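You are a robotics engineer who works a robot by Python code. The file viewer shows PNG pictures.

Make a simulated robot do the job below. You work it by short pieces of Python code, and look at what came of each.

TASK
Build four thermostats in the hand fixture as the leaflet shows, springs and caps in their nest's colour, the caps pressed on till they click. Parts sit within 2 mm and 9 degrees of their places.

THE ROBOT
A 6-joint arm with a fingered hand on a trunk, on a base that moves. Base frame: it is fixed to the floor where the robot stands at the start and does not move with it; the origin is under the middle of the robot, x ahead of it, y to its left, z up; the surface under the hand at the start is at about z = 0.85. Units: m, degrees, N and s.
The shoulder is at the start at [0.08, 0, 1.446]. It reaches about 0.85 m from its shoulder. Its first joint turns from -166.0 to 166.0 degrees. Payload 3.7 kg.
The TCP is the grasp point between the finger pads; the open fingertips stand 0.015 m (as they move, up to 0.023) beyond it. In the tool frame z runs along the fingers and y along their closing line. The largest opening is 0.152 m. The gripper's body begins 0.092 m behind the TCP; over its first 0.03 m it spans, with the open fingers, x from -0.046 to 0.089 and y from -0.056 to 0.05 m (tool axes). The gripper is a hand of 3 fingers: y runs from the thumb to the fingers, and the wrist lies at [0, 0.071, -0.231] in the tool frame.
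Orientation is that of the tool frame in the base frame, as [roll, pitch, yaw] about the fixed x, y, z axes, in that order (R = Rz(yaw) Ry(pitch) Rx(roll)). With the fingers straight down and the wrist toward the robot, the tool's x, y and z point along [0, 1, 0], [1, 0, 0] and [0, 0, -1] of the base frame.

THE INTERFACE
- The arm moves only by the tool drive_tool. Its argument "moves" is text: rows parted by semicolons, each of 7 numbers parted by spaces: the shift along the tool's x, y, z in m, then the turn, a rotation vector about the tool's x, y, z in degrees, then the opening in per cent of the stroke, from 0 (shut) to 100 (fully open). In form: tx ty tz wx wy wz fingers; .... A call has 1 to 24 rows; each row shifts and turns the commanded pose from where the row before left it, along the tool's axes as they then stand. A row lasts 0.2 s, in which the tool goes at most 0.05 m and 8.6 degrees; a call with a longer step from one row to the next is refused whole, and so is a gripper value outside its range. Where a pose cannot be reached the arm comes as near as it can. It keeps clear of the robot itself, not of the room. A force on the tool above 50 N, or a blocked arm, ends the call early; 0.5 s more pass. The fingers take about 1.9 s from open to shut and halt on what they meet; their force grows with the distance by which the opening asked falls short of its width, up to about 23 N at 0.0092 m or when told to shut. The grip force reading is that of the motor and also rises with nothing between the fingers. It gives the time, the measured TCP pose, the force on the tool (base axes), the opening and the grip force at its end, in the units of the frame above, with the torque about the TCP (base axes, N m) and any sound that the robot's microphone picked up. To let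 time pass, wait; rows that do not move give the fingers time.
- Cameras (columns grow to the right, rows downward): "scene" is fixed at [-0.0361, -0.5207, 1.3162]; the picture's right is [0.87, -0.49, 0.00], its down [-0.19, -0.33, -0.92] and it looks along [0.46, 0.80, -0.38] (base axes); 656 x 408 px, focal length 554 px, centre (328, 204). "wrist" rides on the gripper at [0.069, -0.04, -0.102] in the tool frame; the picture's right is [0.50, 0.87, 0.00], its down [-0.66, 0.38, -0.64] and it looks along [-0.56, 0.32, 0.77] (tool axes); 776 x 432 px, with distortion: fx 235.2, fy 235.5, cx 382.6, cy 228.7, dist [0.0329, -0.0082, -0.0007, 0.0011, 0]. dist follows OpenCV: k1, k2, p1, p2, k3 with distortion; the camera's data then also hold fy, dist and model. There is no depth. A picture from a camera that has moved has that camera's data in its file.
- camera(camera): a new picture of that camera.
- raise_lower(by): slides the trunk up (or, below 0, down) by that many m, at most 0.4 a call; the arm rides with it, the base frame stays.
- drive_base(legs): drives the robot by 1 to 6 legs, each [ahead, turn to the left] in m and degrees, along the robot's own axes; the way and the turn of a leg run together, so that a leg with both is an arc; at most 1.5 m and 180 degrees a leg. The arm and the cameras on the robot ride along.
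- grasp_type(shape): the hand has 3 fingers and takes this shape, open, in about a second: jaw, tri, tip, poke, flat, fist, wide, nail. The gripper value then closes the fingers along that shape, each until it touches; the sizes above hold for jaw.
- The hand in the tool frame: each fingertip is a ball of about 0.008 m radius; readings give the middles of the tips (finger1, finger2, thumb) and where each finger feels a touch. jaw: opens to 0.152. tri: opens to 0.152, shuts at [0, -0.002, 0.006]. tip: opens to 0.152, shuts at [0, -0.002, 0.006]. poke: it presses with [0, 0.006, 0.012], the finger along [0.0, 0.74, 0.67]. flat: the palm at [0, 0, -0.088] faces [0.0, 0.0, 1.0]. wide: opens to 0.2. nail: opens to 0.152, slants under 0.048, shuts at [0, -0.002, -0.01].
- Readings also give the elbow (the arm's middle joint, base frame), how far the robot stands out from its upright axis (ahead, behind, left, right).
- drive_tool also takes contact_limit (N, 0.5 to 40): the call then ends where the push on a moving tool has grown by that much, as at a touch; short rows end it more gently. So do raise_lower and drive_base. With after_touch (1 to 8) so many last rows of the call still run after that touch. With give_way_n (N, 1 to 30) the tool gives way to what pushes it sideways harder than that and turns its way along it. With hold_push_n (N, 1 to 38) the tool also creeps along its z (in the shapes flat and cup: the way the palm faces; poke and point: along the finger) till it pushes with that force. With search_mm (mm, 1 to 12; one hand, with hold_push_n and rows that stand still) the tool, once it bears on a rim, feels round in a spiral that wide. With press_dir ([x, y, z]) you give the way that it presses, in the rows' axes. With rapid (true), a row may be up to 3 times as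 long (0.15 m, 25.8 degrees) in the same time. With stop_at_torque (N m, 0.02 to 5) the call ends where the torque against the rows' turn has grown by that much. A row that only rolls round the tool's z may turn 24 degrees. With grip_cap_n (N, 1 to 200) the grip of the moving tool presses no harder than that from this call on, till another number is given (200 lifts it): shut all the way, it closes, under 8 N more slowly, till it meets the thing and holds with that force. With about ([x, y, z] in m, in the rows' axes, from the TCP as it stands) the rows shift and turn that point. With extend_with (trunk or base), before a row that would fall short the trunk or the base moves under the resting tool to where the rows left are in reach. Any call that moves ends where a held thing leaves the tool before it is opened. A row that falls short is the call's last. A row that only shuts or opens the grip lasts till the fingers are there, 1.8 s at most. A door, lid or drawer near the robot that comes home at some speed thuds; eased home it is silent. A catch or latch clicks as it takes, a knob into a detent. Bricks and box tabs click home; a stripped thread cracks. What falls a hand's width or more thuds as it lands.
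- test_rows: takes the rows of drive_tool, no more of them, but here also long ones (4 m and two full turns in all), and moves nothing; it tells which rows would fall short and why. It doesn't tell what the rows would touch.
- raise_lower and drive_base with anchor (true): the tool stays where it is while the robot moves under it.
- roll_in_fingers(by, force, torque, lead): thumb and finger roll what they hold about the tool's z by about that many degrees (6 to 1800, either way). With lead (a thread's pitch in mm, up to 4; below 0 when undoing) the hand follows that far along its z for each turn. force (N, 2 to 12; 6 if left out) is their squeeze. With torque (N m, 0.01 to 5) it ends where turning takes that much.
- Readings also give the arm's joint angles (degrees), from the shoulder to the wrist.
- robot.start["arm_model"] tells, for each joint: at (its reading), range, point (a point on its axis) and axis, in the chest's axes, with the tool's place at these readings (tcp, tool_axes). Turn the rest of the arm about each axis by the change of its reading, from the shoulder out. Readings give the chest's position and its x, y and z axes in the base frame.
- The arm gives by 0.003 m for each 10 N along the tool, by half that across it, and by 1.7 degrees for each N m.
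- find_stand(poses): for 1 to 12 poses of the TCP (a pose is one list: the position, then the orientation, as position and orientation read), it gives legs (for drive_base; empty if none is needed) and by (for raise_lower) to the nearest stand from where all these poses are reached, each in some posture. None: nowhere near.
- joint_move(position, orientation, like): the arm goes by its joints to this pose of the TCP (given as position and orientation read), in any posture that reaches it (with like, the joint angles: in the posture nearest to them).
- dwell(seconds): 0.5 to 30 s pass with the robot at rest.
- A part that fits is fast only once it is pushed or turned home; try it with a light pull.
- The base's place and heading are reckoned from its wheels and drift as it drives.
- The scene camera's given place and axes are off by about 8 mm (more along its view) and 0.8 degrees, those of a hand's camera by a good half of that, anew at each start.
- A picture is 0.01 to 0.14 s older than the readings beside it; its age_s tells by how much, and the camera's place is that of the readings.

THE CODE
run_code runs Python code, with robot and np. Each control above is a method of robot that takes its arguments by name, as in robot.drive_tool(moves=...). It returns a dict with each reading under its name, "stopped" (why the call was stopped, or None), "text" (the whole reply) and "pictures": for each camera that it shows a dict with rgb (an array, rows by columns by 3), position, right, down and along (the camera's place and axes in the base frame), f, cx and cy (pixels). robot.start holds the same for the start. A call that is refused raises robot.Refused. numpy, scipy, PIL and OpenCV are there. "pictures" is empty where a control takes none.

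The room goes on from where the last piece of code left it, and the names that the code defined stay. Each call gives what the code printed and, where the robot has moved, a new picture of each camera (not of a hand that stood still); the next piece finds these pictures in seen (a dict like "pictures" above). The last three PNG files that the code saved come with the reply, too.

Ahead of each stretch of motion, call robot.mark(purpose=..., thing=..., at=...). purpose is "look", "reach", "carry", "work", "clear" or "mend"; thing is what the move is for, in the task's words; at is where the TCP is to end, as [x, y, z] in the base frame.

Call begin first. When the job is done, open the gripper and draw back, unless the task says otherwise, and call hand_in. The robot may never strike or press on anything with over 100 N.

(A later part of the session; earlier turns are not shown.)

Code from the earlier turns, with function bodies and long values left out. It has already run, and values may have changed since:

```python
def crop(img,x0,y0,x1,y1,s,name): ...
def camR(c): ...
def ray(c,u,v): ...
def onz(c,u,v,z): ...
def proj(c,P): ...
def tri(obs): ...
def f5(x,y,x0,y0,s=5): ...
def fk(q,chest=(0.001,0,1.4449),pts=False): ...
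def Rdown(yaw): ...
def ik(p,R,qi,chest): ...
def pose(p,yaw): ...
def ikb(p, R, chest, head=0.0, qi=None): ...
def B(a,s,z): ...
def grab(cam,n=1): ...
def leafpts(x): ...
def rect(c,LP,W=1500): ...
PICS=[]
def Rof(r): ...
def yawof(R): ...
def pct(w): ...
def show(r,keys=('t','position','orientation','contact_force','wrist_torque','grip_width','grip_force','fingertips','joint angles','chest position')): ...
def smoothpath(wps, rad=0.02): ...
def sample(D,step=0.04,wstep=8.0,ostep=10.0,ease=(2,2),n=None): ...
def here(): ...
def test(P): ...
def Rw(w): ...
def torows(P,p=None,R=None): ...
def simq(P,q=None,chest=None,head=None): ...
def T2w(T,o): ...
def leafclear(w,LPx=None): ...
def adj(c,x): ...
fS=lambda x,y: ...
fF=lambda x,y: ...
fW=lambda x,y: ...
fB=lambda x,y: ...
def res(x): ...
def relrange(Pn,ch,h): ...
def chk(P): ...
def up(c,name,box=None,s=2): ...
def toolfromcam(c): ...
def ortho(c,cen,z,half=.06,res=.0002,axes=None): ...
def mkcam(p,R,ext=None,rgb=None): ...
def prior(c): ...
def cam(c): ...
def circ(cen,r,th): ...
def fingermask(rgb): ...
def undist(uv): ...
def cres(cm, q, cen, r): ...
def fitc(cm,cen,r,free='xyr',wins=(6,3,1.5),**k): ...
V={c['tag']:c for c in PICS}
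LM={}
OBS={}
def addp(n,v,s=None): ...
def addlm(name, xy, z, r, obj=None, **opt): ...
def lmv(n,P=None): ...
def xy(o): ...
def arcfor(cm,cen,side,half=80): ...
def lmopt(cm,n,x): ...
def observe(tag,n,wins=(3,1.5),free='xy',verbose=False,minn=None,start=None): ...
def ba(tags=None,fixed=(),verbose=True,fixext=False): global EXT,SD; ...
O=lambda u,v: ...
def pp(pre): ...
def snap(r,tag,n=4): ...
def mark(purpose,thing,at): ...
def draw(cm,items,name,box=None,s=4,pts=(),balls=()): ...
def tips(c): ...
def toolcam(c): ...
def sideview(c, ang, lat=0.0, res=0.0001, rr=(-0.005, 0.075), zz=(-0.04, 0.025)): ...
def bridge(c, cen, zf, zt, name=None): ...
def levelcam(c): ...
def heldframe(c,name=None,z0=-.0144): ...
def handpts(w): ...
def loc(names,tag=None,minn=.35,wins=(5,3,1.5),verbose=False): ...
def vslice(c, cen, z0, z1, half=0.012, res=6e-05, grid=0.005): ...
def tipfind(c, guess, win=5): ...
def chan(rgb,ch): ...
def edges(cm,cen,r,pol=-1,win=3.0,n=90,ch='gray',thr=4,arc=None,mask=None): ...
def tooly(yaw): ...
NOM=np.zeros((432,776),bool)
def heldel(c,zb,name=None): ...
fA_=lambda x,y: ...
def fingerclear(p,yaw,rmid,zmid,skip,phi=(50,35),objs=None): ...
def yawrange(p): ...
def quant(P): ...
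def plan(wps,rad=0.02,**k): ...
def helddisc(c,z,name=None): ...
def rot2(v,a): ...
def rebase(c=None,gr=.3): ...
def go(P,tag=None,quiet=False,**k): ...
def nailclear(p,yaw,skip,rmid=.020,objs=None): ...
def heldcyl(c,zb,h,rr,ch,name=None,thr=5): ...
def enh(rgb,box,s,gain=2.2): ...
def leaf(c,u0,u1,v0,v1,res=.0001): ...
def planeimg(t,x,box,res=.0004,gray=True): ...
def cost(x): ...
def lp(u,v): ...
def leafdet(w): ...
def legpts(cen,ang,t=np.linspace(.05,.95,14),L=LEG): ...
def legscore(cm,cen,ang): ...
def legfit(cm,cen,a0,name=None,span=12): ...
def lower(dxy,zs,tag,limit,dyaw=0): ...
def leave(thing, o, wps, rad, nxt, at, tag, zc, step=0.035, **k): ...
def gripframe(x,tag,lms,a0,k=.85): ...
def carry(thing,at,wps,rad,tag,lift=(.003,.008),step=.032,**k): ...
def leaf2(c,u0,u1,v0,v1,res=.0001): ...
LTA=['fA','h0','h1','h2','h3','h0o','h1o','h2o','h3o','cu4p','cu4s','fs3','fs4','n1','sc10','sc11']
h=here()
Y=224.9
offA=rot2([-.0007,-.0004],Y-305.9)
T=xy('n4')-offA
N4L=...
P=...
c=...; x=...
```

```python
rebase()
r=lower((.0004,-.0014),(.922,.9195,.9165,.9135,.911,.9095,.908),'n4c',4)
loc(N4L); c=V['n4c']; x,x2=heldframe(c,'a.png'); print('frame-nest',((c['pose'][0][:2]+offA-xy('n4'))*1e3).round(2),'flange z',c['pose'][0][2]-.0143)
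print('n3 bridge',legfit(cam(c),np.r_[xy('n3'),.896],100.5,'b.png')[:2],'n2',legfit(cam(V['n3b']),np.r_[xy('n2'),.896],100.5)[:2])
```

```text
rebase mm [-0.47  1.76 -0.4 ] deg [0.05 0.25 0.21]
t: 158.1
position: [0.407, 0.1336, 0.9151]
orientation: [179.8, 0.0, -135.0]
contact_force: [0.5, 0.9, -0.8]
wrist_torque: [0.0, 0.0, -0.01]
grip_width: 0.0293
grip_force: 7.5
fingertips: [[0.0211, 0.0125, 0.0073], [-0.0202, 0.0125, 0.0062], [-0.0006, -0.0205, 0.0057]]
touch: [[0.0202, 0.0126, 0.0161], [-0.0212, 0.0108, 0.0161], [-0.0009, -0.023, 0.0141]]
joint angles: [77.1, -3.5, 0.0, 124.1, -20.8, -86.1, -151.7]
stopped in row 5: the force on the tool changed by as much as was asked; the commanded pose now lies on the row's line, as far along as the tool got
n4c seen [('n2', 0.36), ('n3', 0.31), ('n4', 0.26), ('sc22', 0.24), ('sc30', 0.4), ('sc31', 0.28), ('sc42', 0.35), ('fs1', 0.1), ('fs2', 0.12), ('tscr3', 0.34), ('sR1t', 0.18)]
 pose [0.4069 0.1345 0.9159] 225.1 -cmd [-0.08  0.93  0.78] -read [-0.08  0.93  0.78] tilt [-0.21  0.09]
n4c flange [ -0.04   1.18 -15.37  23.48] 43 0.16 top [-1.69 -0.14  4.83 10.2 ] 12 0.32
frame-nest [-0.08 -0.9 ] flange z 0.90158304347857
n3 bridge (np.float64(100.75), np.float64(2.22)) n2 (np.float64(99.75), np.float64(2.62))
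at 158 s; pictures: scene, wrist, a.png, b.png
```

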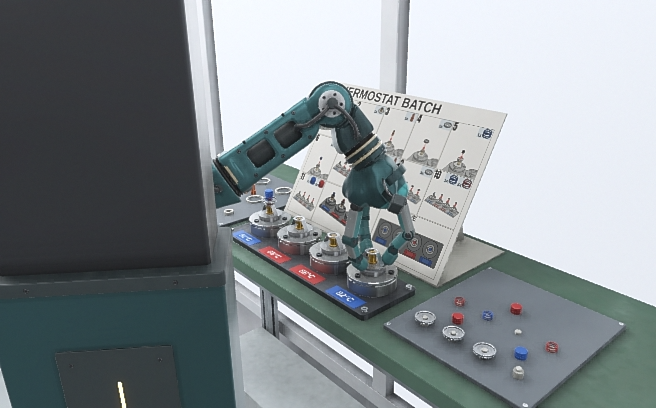

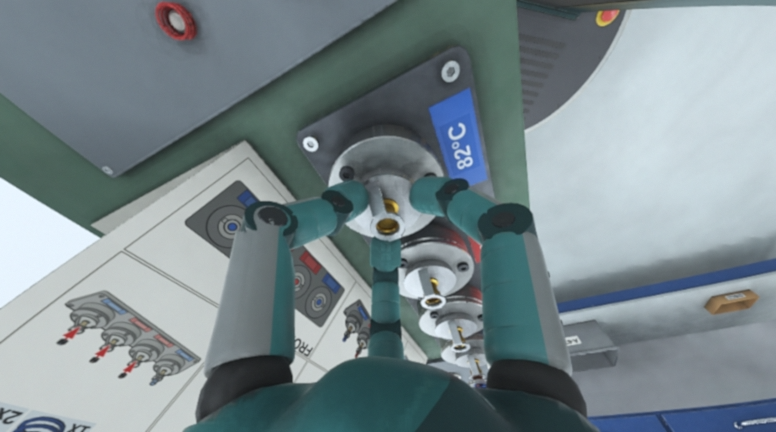

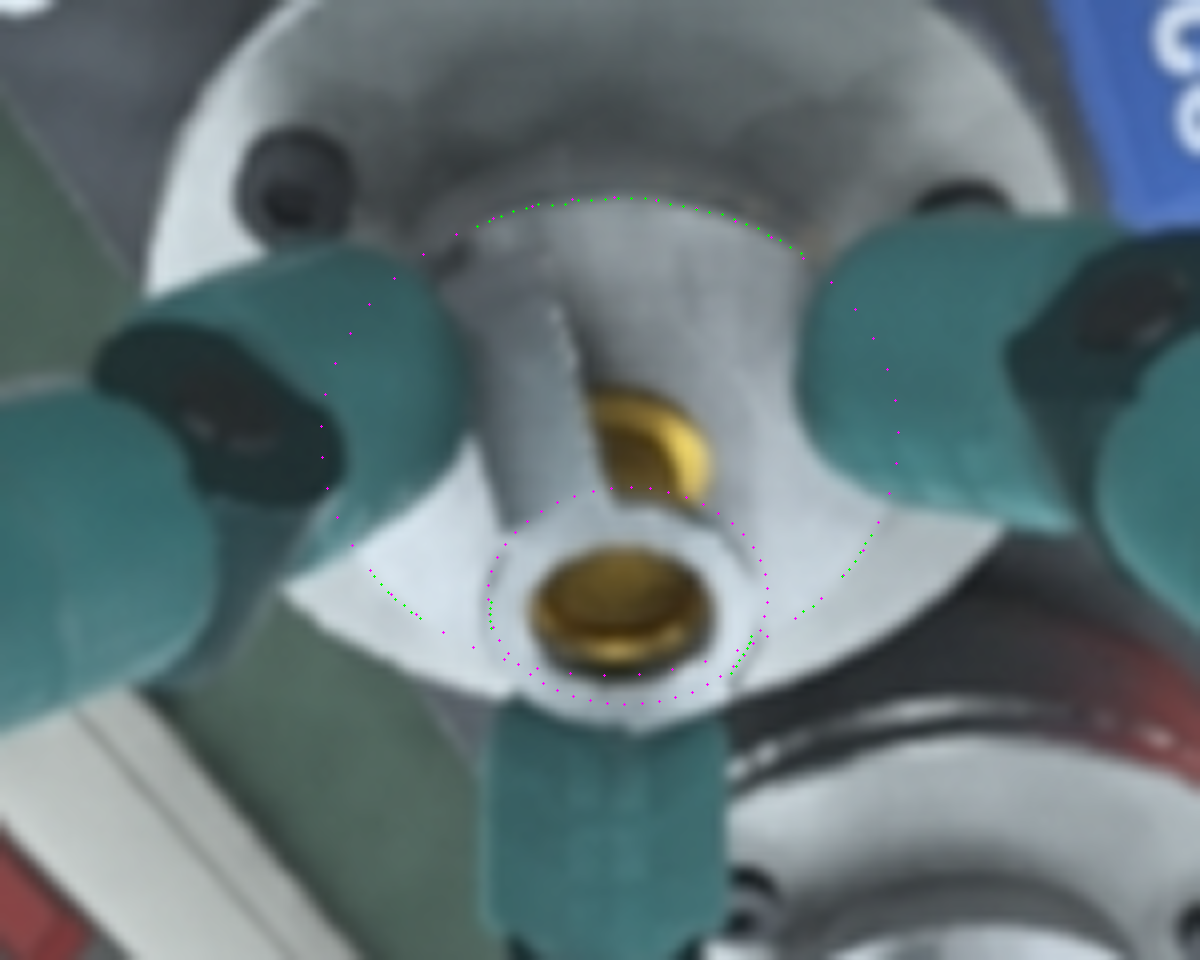

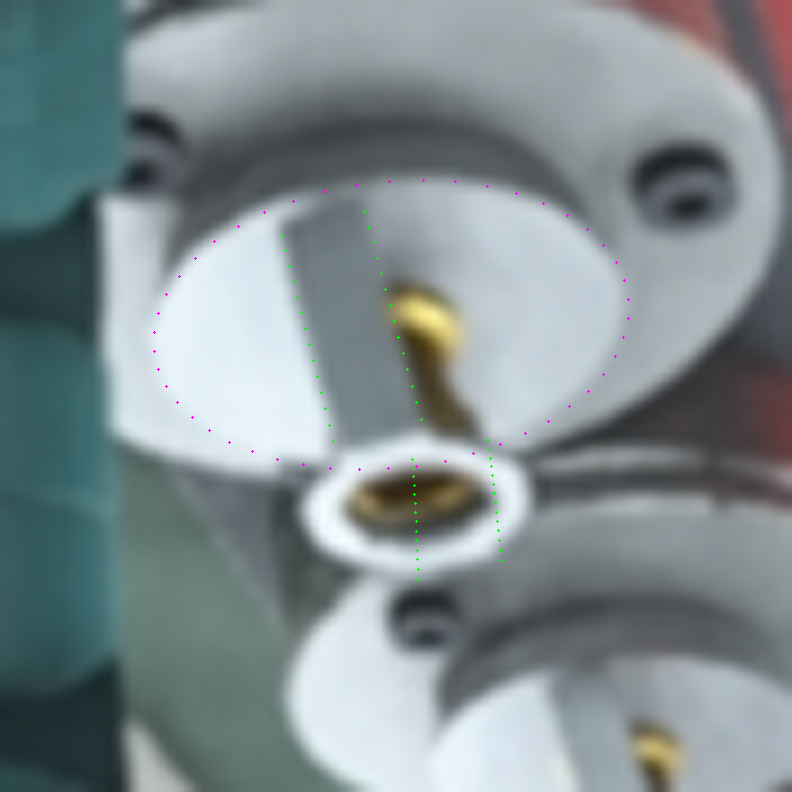

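```python
rebase()
r=lower((0,.0005),(.9148,.913,.911,.9095,.908),'n4d',4)
loc(N4L); c=V['n4d']; x,x2=heldframe(c,'a.png'); print('frame-nest',((c['pose'][0][:2]+offA-xy('n4'))*1e3).round(2),'flange z',c['pose'][0][2]-.0143)
```

```text
rebase mm [-0.08  0.93  0.78] deg [0.09 0.21 0.14]
t: 159.9
position: [0.4055, 0.1346, 0.9104]
orientation: [179.8, 0.0, -135.0]
contact_force: [0.6, -0.3, 0.3]
wrist_torque: [0.02, 0.01, 0.01]
grip_width: 0.0294
grip_force: 7.5
fingertips: [[0.0211, 0.0125, 0.0073], [-0.0205, 0.012, 0.0057], [-0.0006, -0.0205, 0.0057]]
touch: [[0.0197, 0.0133, 0.0159], [-0.0211, 0.0117, 0.0167], [-0.0013, -0.023, 0.0148]]
joint angles: [76.9, -4.0, 0.0, 123.3, -20.9, -85.0, -151.1]
stopped in row 5: the force on the tool changed by as much as was asked; the commanded pose now lies on the row's line, as far along as the tool got
n4d seen [('n2', 0.29), ('n3', 0.31), ('n4', 0.19), ('sc22', 0.38), ('sc30', 0.37), ('sc31', 0.36), ('fs1', 0.12), ('fs2', 0.13), ('tscr3', 0.32), ('sR1t', 0.14)]
 pose [0.4066 0.1354 0.9101] 225.09 -cmd [ 1.11  0.84 -0.33] -read [ 1.11  0.84 -0.33] tilt [-0.24  0.08]
n4d flange [ -0.04   0.94 -14.98  23.48] 43 0.19 top [-0.15  1.46  5.22 10.2 ] 13 0.1
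frame-nest [-0.39  0.05] flange z 0.8957690342521748
at 160 s; pictures: scene, wrist, a.png
```

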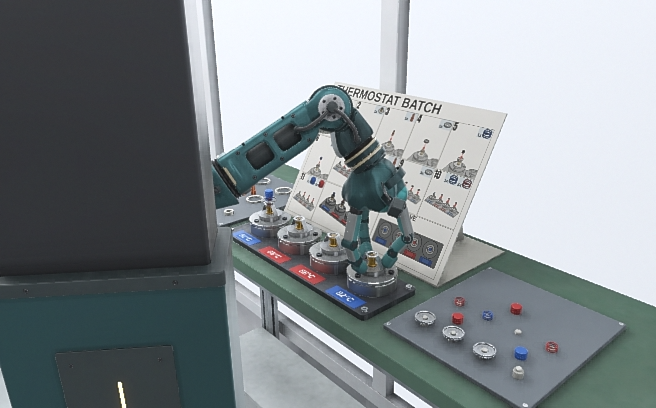

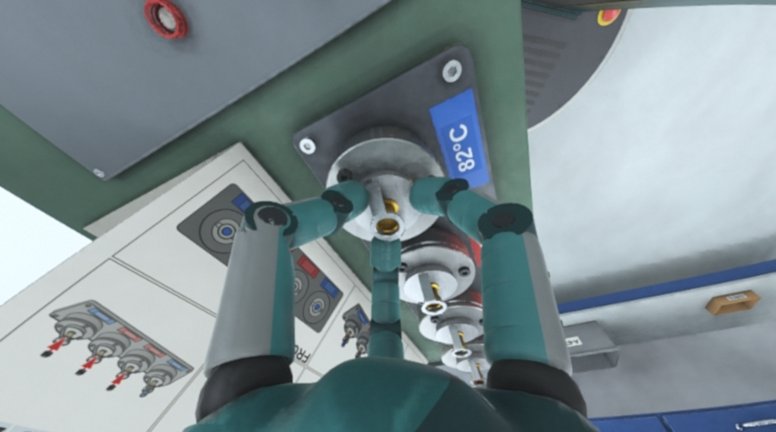

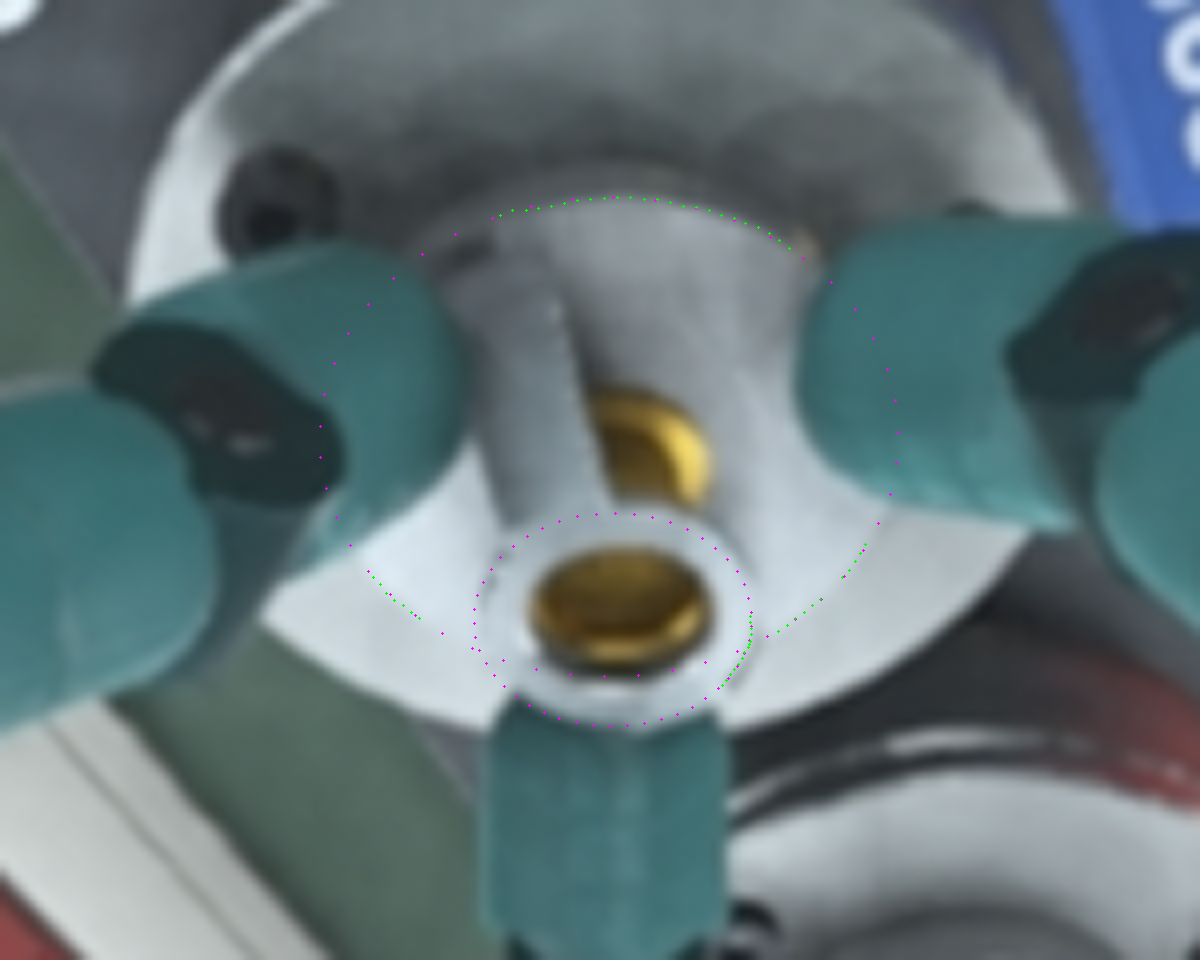

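```python
for n in ('F1','F1t','E1p','E1s','fA','fAtop','fAtopo','cu4p','cu4s','cu2p','cu2s','cu1p','n2'): print(n,LM[n],lmv(n))
print([k for k in OBS if k[1] in('F1','F1t')])
for t in ('e1a','e1b','e1c','e1d','e1e'):
    c=V[t]; print(t,c['pose'][0],yawof(c['pose'][1]).round(1),c['r']['grip_width'],c['r']['fingertips'],c['r'].get('touch'))
```

```text
F1 {'k': ('F1.x', 'F1.y', 'z.F', 'r.fl'), 'opt': {'thr': 8, 'n': 90}} [0.3547 0.4168 0.8945 0.0235]
F1t {'k': ('F1.x', 'F1.y', 'z.Ft', 'r.ftop'), 'opt': {'thr': 6, 'n': 40}} [0.3547 0.4168 0.9162 0.0101]
E1p {'k': ('E1.x', 'E1.y', 'z.E1p', 'r.pin'), 'opt': {'ch': 'B', 'n': 16, 'thr': 8}} [0.3551 0.4169 0.9382 0.0016]
E1s {'k': ('E1b.x', 'E1b.y', 'z.E1s', 'r.sh'), 'opt': {'ch': 'brass', 'n': 30, 'thr': 8, 'side': 'near', 'half': 105}} [0.3552 0.4167 0.9203 0.006 ]
fA {'k': ('fA.x', 'fA.y', 'z.flA', 'r.fl'), 'opt': {'thr': 8, 'n': 60}} [0.3546 0.5818 0.8677 0.0235]
fAtop {'k': ('fA.x', 'fA.y', 'z.ftopA', 'r.ftopin'), 'opt': {'pol': -1, 'ch': 'brass', 'n': 30, 'thr': 10, 'side': 'near', 'half': 100}} [0.3546 0.5818 0.888  0.0075]
fAtopo {'k': ('fA.x', 'fA.y', 'z.ftopA', 'r.ftop'), 'opt': {'pol': -1, 'n': 30, 'thr': 10, 'side': 'far', 'half': 60}} [0.3546 0.5818 0.888  0.0101]
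cu4p {'k': ('cu4.x', 'cu4.y', 'z.pin', 'r.pin'), 'opt': {'ch': 'B', 'n': 16, 'thr': 8}} [0.4005 0.6129 0.8884 0.0016]
cu4s {'k': ('cu4.x', 'cu4.y', 'z.sh', 'r.sh'), 'opt': {'ch': 'brass', 'n': 30, 'thr': 8, 'side': 'near', 'half': 105}} [0.4005 0.6129 0.8707 0.006 ]
cu2p {'k': ('cu2.x', 'cu2.y', 'z.pin', 'r.pin'), 'opt': {'ch': 'B', 'n': 16, 'thr': 8}} [0.3068 0.6589 0.8884 0.0016]
cu2s {'k': ('cu2.x', 'cu2.y', 'z.sh', 'r.sh'), 'opt': {'ch': 'brass', 'n': 30, 'thr': 8, 'side': 'near', 'half': 105}} [0.3068 0.6589 0.8707 0.006 ]
cu1p {'k': ('cu1.x', 'cu1.y', 'z.pin', 'r.pin'), 'opt': {'ch': 'B', 'n': 16, 'thr': 8}} [0.2985 0.6971 0.8884 0.0016]
n2 {'k': ('n2.x', 'n2.y', 'z.nest', 'r.nest'), 'opt': {'thr': 8}} [0.372  0.3227 0.8857 0.0409]
[('e1f', 'F1'), ('d1d', 'F1'), ('d1e', 'F1'), ('s1f', 'F1'), ('s1g', 'F1'), ('s1h', 'F1'), ('c1d', 'F1'), ('c1e', 'F1'), ('c1f', 'F1'), ('c1g', 'F1')]
e1a [0.2786 0.6047 0.9091] 284.8 0.0248 [[0.0196, 0.0109, 0.0063], [-0.0189, 0.0113, 0.0051], [0.0005, -0.0212, 0.0073]] None
e1b [0.2807 0.6052 0.8864] 284.8 0.0183 [[0.0159, 0.009, 0.006], [-0.016, 0.0092, 0.0062], [0.0, -0.0179, 0.0074]] None
e1c [0.2803 0.6044 0.8854] 285.3 0.0049 [[0.0096, 0.0046, 0.0056], [-0.0084, 0.0054, 0.0063], [0.0003, -0.01, 0.0057]] [[0.0037, 0.0029, 0.0059], [-0.0044, 0.0023, 0.006], [0.0, -0.0035, 0.0061]]
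e1d [0.3539 0.4148 0.9469] 275.0 0.005 [[0.0096, 0.0046, 0.0056], [-0.0084, 0.0054, 0.0063], [0.0003, -0.01, 0.0057]] [[0.0032, 0.003, 0.0061], [-0.0043, 0.002, 0.0059], [-0.0003, -0.0042, 0.0059]]
e1e [0.3562 0.4164 0.9352] 275.0 0.0057 [[0.0096, 0.0046, 0.0056], [-0.0084, 0.0054, 0.0063], [0.0003, -0.01, 0.0057]] [[0.0026, 0.003, 0.0057], [-0.004, 0.0023, 0.006], [0.0001, -0.0036, 0.0057]]
at 160 s; pictures: none, as the robot has not moved
```

```python
for k in (2,3,4):
    addlm(f'F{k}',xy(f'n{k}'),('z.F',.8945),('r.fl',.0235),thr=8,n=90)
rebase(); h=here(); Y=280; p=xy('cu4')-.001*tooly(Y)
r=leave('frame',26,[[h[0],h[1],.952,h[3],26],[.38,.28,.962,240,22],[.361,.40,.974,258,17],[.37,.53,.966,276,17],[p[0],p[1],.928,Y,17],[p[0],p[1],.8865,Y,17]],[.025,.04,.04,.04,.022],'copper element',np.r_[p,.886],'e2a',.952)
LTE=['h0','h1','h2','h3','h0o','h1o','h2o','h3o','bigringin','cu4p','cu4s','cu2p','cu2s','cu1p','cu1s','fs3','fs4','n1','sc10','sc11']
loc(LTE); c=V['e2a']; o=heldel(c,.8591-c['pose'][0][2],'a.png'); print('part-TCP',((xy('cu4')-c['pose'][0][:2])*1e3).round(2),'want',(tooly(Y)).round(2))
```

```text
rebase mm [ 1.11  0.84 -0.33] deg [0.08 0.24 0.09]
rows 19 ik err 0.0 q min [   7.   -5.   81.  -33. -106. -153.] max [  77.   24.  136.  -21.  -77. -132.] leaf 0.021
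t 160.5 [0.4055, 0.1347, 0.9102] F [0.5, 0.3, 0.0] w 0.0367 0.0 stopped None
t: 164.8
position: [0.4036, 0.6143, 0.887]
orientation: [-180.0, -0.1, -79.9]
contact_force: [-0.5, -0.9, 0.2]
wrist_torque: [0.02, 0.03, 0.04]
grip_width: 0.0276
grip_force: 0.0
fingertips: [[0.0184, 0.0113, 0.006], [-0.0183, 0.0103, 0.0059], [0.0003, -0.0212, 0.0056]]
joint angles: [7.4, 23.6, 0.0, 80.6, -29.5, -76.8, -132.2]
e2a seen [('h0', 0.31), ('h1', 0.32), ('h3', 0.3), ('h0o', 0.38), ('h1o', 0.26), ('h3o', 0.24), ('bigringin', 0.39), ('cu4p', 0.12), ('cu4s', 0.26), ('cu2p', 0.2), ('cu2s', 0.3), ('cu1p', 0.33), ('cu1s', 0.4), ('fs3', 0.31)]
 pose [0.4028 0.6139 0.8875] 280.1 -cmd [1.32 0.79 0.97] -read [-0.76 -0.41  0.47] tilt [ 0.02 -0.01]
   [-2.37 -0.79  0.73  1.6 ] 16 0.13
   [-3.09 -0.01 -2.87  3.8 ] 19 0.25
   [ -1.96  -0.74 -28.37   5.6 ] 16 0.12
part-TCP [-2.27 -0.94] want [-0.98 -0.17]
at 165 s; pictures: scene, wrist, a.png
```

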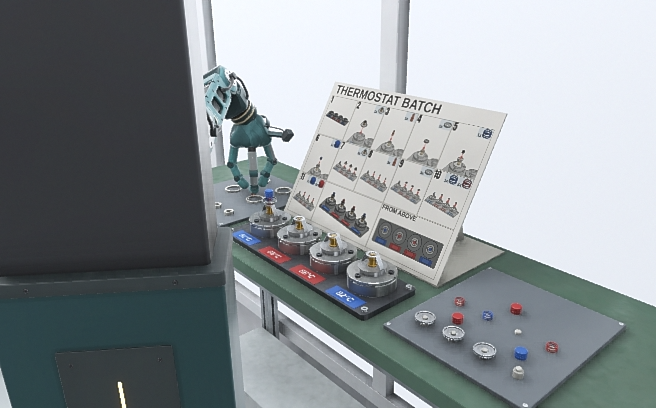

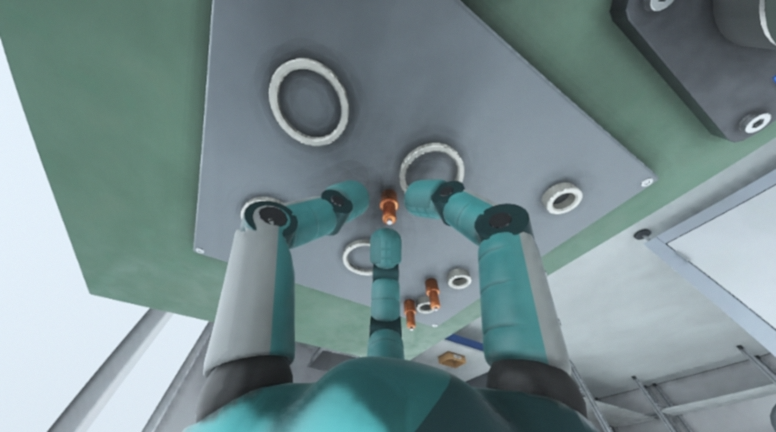

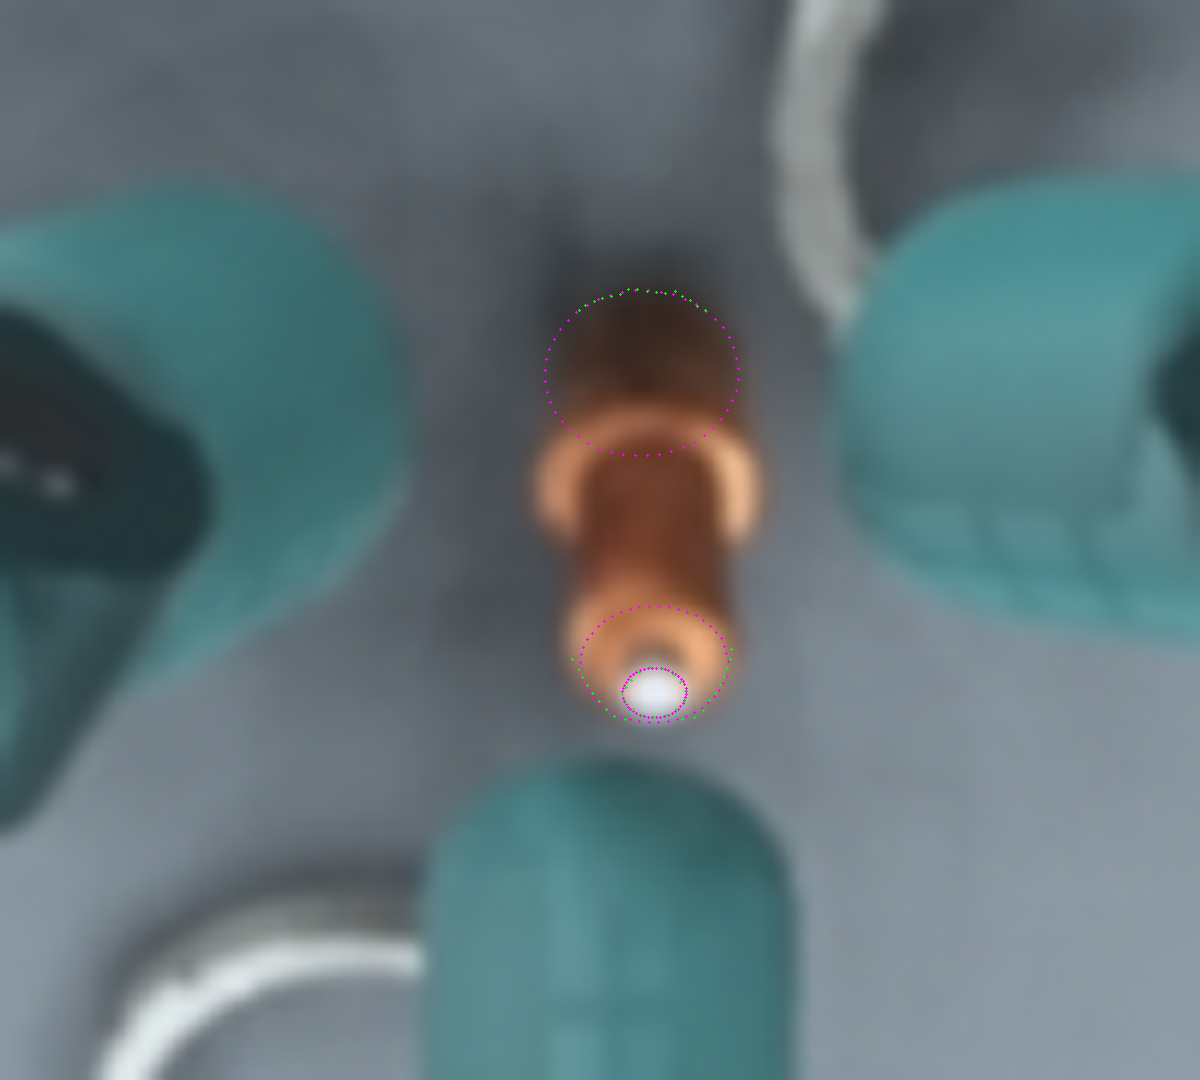

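```python
def gripel(name,tag,lms,k=.75):
    c=PICS[-1]; rebase(); h=here(); e=(xy(name)-.0007*tooly(h[3])-h[:2])*k
    w=[h[0]+e[0],h[1]+e[1],h[2]+(.8858-h[2])*.85,h[3]]
    r=go(np.array([w+[h[4]],w+[0],w+[0],w+[0]]),tag,grip_cap_n=7.5)
    for s in 'ps':
        if name+s in lms: lms.remove(name+s)
    loc(lms); c=V[tag]; zb=.8591-c['pose'][0][2]; o=heldel(c,zb,'a.png'); return zb,o
zb,o=gripel('cu4','e2b',LTE)
```

```text
rebase mm [1.32 0.79 0.97] deg [-0.01 -0.02  0.1 ]
t: 166.6
position: [0.4015, 0.6127, 0.887]
orientation: [-180.0, -0.1, -79.9]
contact_force: [-0.1, 0.0, 0.3]
mean force: [-0.14, -0.11, 0.26]
wrist_torque: [-0.01, 0.04, -0.01]
grip_width: 0.0076
grip_force: 4.8
fingertips: [[0.0102, 0.0054, 0.005], [-0.0072, 0.005, 0.0053], [0.0002, -0.0101, 0.0051]]
touch: [[0.0047, 0.0026, 0.0044], [-0.0032, 0.0015, 0.0059], [0.0009, -0.0043, 0.0051]]
joint angles: [7.3, 23.2, 0.0, 80.9, -29.6, -76.8, -132.0]
e2b seen [('h0', 0.38), ('h1', 0.24), ('h3', 0.25), ('h0o', 0.32), ('h1o', 0.19), ('h3o', 0.24), ('bigringin', 0.25), ('cu2p', 0.29), ('cu2s', 0.44), ('cu1p', 0.28), ('cu1s', 0.19), ('fs3', 0.21)]
 pose [0.4012 0.6129 0.886 ] 280.08 -cmd [-0.42 -0.35 -0.02] -read [-0.27  0.22 -0.97] tilt [ 0.12 -0.01]
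   [-0.58 -1.06  2.17  1.6 ] 14 0.2
   [-1.5  -0.1  -1.43  3.8 ] 21 0.21
   [ -0.56  -0.46 -26.93   5.6 ] 16 0.22
at 167 s; pictures: scene, wrist, a.png
```

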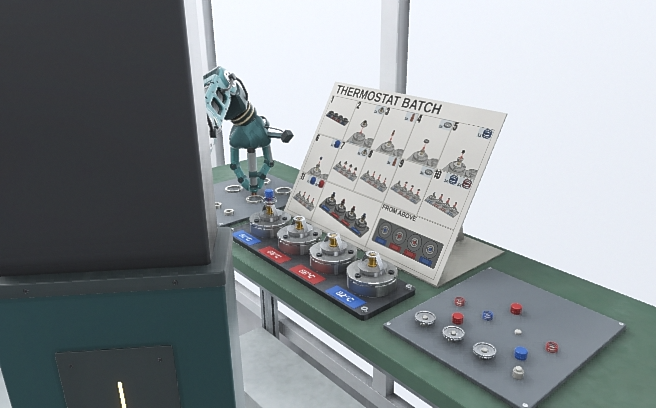

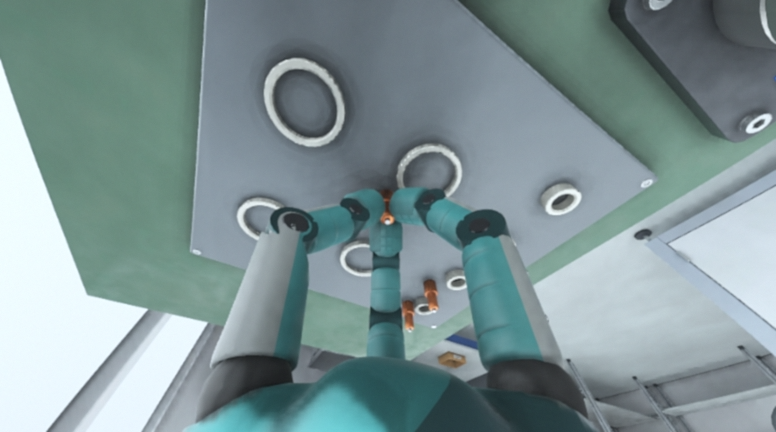

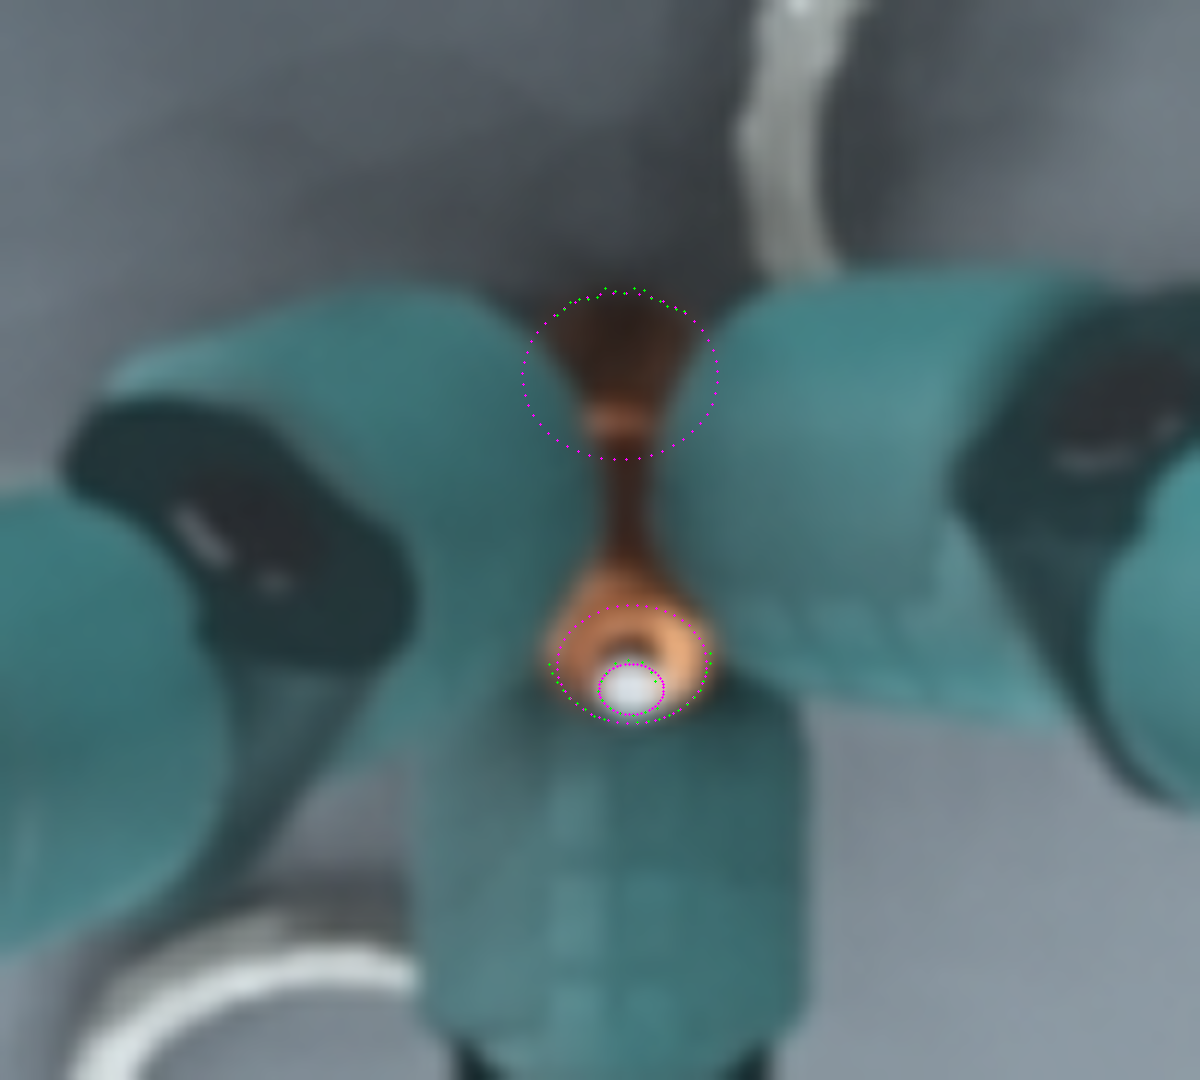

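```python
rebase(); h=here(); Y=262; offE=rot2((o[0][0][:2]+o[2][0][:2]*2)/3,Y-h[3]); T=xy('n2')-offE; print(offE)
r=carry('copper element',np.r_[T,.936],[[h[0]-.002,h[1],.93,h[3],0],[.366,.53,.984,276,0],[.361,.385,.985,266,0],[T[0],T[1],.974,Y,0],[T[0],T[1],.949,Y,0]],[.025,.05,.03,.018],'e2c',lift=(.003,))
N2L=['n1','n2','n3','sc10','sc11','sc12','sc20','sc21','sc22','sc30','sc31','sc32','F2','F3','fs3','fs4']
loc(N2L); c=V['e2c']; o=heldel(c,zb,'a.png'); print('F2',xy('F2'),'n2',xy('n2'),'base-F2',((c['pose'][0][:2]+o[2][0][:2]-xy('F2'))*1e3).round(2),((c['pose'][0][:2]+offE-xy('F2'))*1e3).round(2))
```

```text
rebase mm [-0.42 -0.35 -0.02] deg [-0.01 -0.12  0.05]
[-0.0007 -0.0005]
rows 15 ik err 0.0 q min [   7.   -7.   81.  -30. -105. -155.] max [  39.   24.  139.  -21.  -77. -132.] leaf 0.022
t: 170.1
position: [0.3721, 0.3232, 0.948]
orientation: [180.0, -0.2, -97.8]
contact_force: [-0.4, -0.5, 0.2]
wrist_torque: [-0.01, -0.02, 0.01]
grip_width: 0.0075
grip_force: 5.4
fingertips: [[0.0102, 0.0054, 0.005], [-0.0072, 0.005, 0.0053], [0.0004, -0.0114, 0.0049]]
touch: [[0.0043, 0.0018, 0.005], [-0.0015, 0.0009, 0.0062], [0.0004, -0.0039, 0.0049]]
joint angles: [39.1, -7.0, 0.0, 135.3, -21.5, -93.3, -153.8]
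e2c seen [('n2', 0.33), ('n3', 0.25), ('sc10', 0.24), ('sc21', 0.1), ('sc22', 0.27), ('sc30', 0.18), ('sc31', 0.16), ('F2', 0.16), ('F3', 0.18), ('fs3', 0.22), ('fs4', 0.18)]
 pose [0.3729 0.323  0.9476] 262.09 -cmd [ 0.16 -0.21 -1.39] -read [ 0.79 -0.24 -0.39] tilt [-0.03 -0.19]
   [-0.57 -0.99  2.17  1.6 ] 14 0.2
   [-1.27  0.35 -1.43  3.8 ] 22 0.24
   None 0 9
Traceback (most recent call last):
  File "code111", line 4, in <module>
    loc(N2L); c=V['e2c']; o=heldel(c,zb,'a.png'); print('F2',xy('F2'),'n2',xy('n2'),'base-F2',((c['pose'][0][:2]+o[2][0][:2]-xy('F2'))*1e3).round(2),((c['pose'][0][:2]+offE-xy('F2'))*1e3).round(2))
                                                                                                                 ~~~~~~~^^^^
TypeError: 'NoneType' object is not subscriptable
at 170 s; pictures: scene, wrist, a.png
```

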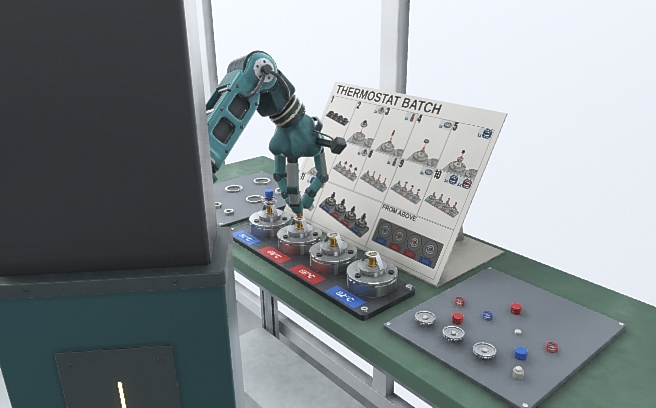

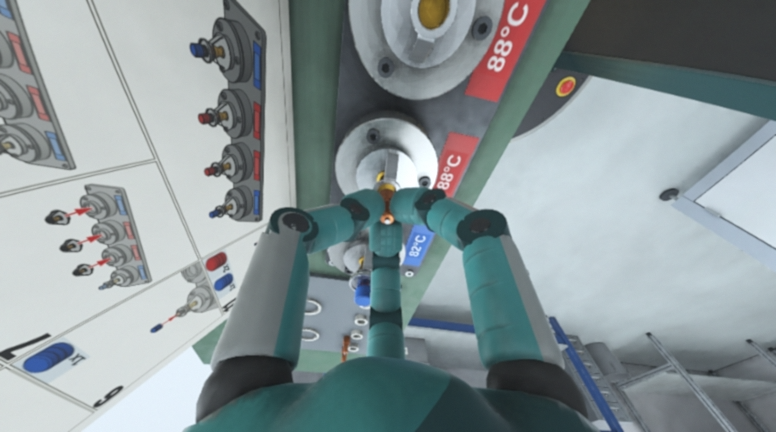

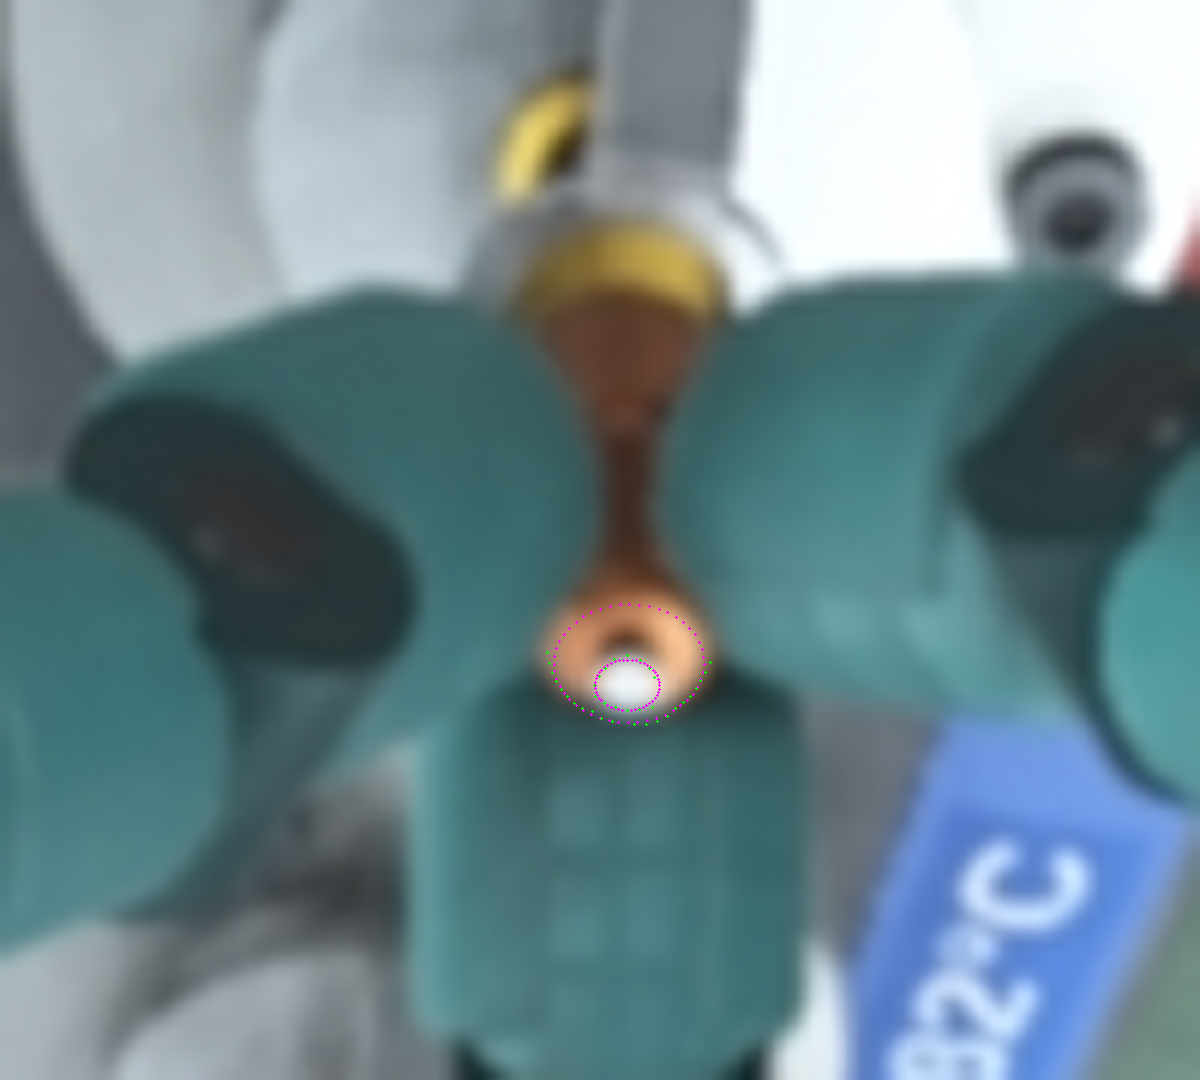

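```python
def elbase(c,zb):
    cm=levelcam(c)
    for ch,pol in (('brass',-1),('gray',1),('gray',-1)):
        x,E,e=fitc(cm,np.array([0,0,zb]),.0056,free='xy',wins=(3,2,1.2),mask=NOM,ch=ch,pol=pol,n=16,thr=4,arc=arcfor(cm,[0,0],'near',40))
        print('  base',ch,pol,None if x is None else (x*1e3).round(2),len(E),round(e,2))
elbase(c,zb)
print('F2',xy('F2'),'n2',xy('n2'),'F3',xy('F3'),'n3',xy('n3'),'base-F2',((c['pose'][0][:2]+offE-xy('F2'))*1e3).round(2))
draw(cam(c),[np.r_[xy('F2'),.9162,.0102],np.r_[xy('F2'),.9162,.0072],np.r_[c['pose'][0][:2]+offE,c['pose'][0][2]+zb,.0056]],'a.png',(355,165,420,225),16);
```

```text
base brass -1 None 0 9
  base gray 1 [ -0.62  -0.77 -26.93   5.6 ] 16 0.05
  base gray -1 None 0 9
F2 [0.372  0.3229] n2 [0.372  0.3227] F3 [0.3894 0.229 ] n3 [0.3892 0.2293] base-F2 [ 0.16 -0.41]
at 170 s; pictures: a.png
```

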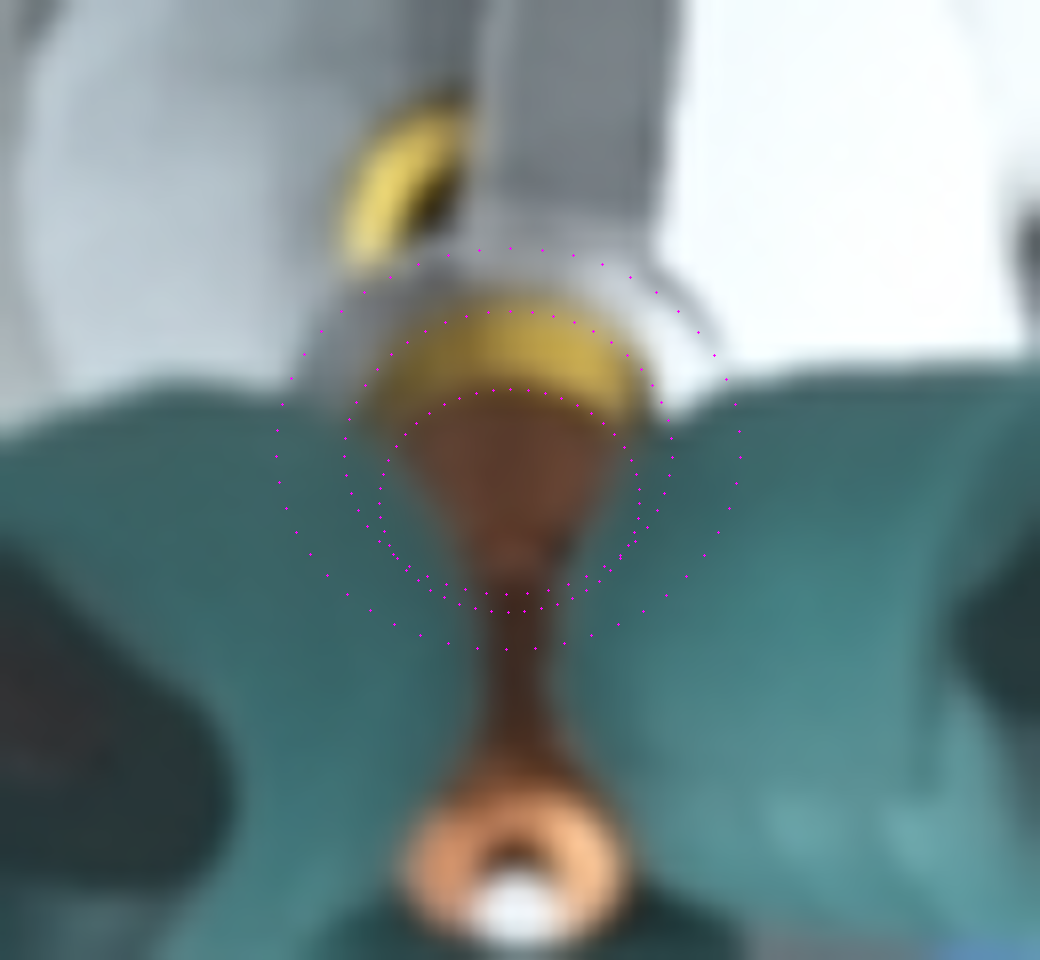

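```python
rebase()
r=lower((-.0001,.0002),(.9455,.943,.9405,.938,.936,.9345,.933),'e2d',2.5)
loc(N2L); c=V['e2d']; o=heldel(c,zb,'a.png'); print('base z',c['pose'][0][2]+zb,'pin',c['pose'][0][:2]+o[0][0][:2],xy('F2'))
```

```text
rebase mm [ 0.16 -0.21 -1.39] deg [-0.19  0.03  0.09]
t: 172.2
position: [0.3704, 0.3226, 0.9356]
orientation: [-179.9, -0.2, -97.8]
contact_force: [0.1, 0.6, 0.9]
wrist_torque: [0.01, 0.0, 0.01]
grip_width: 0.0074
grip_force: 6.0
fingertips: [[0.0102, 0.0054, 0.005], [-0.0087, 0.005, 0.0051], [0.0001, -0.0101, 0.0048]]
touch: [[0.0051, 0.0019, 0.0043], [-0.0029, 0.0013, 0.0051], [0.0, -0.004, 0.0055]]
joint angles: [39.1, -8.3, 0.0, 133.5, -21.5, -90.5, -152.6]
stopped in row 7: the force on the tool changed by as much as was asked; the commanded pose now lies on the row's line, as far along as the tool got
e2d seen [('n2', 0.32), ('n3', 0.3), ('sc10', 0.39), ('sc22', 0.12), ('sc30', 0.2), ('sc31', 0.26), ('F2', 0.28), ('F3', 0.16), ('fs3', 0.23), ('fs4', 0.26)]
 pose [0.372  0.3227 0.9358] 262.05 -cmd [1.65 0.14 0.21] -read [1.65 0.14 0.21] tilt [ 0.05 -0.18]
   [-0.84 -0.62  2.17  1.6 ] 15 0.18
   [-1.51  0.77 -1.43  3.8 ] 20 0.19
   [ -1.05   2.37 -26.93   5.6 ] 16 0.23
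base z 0.9088781117949721 pin [0.3712 0.3221] [0.3719 0.3228]
at 172 s; pictures: scene, wrist, a.png
```

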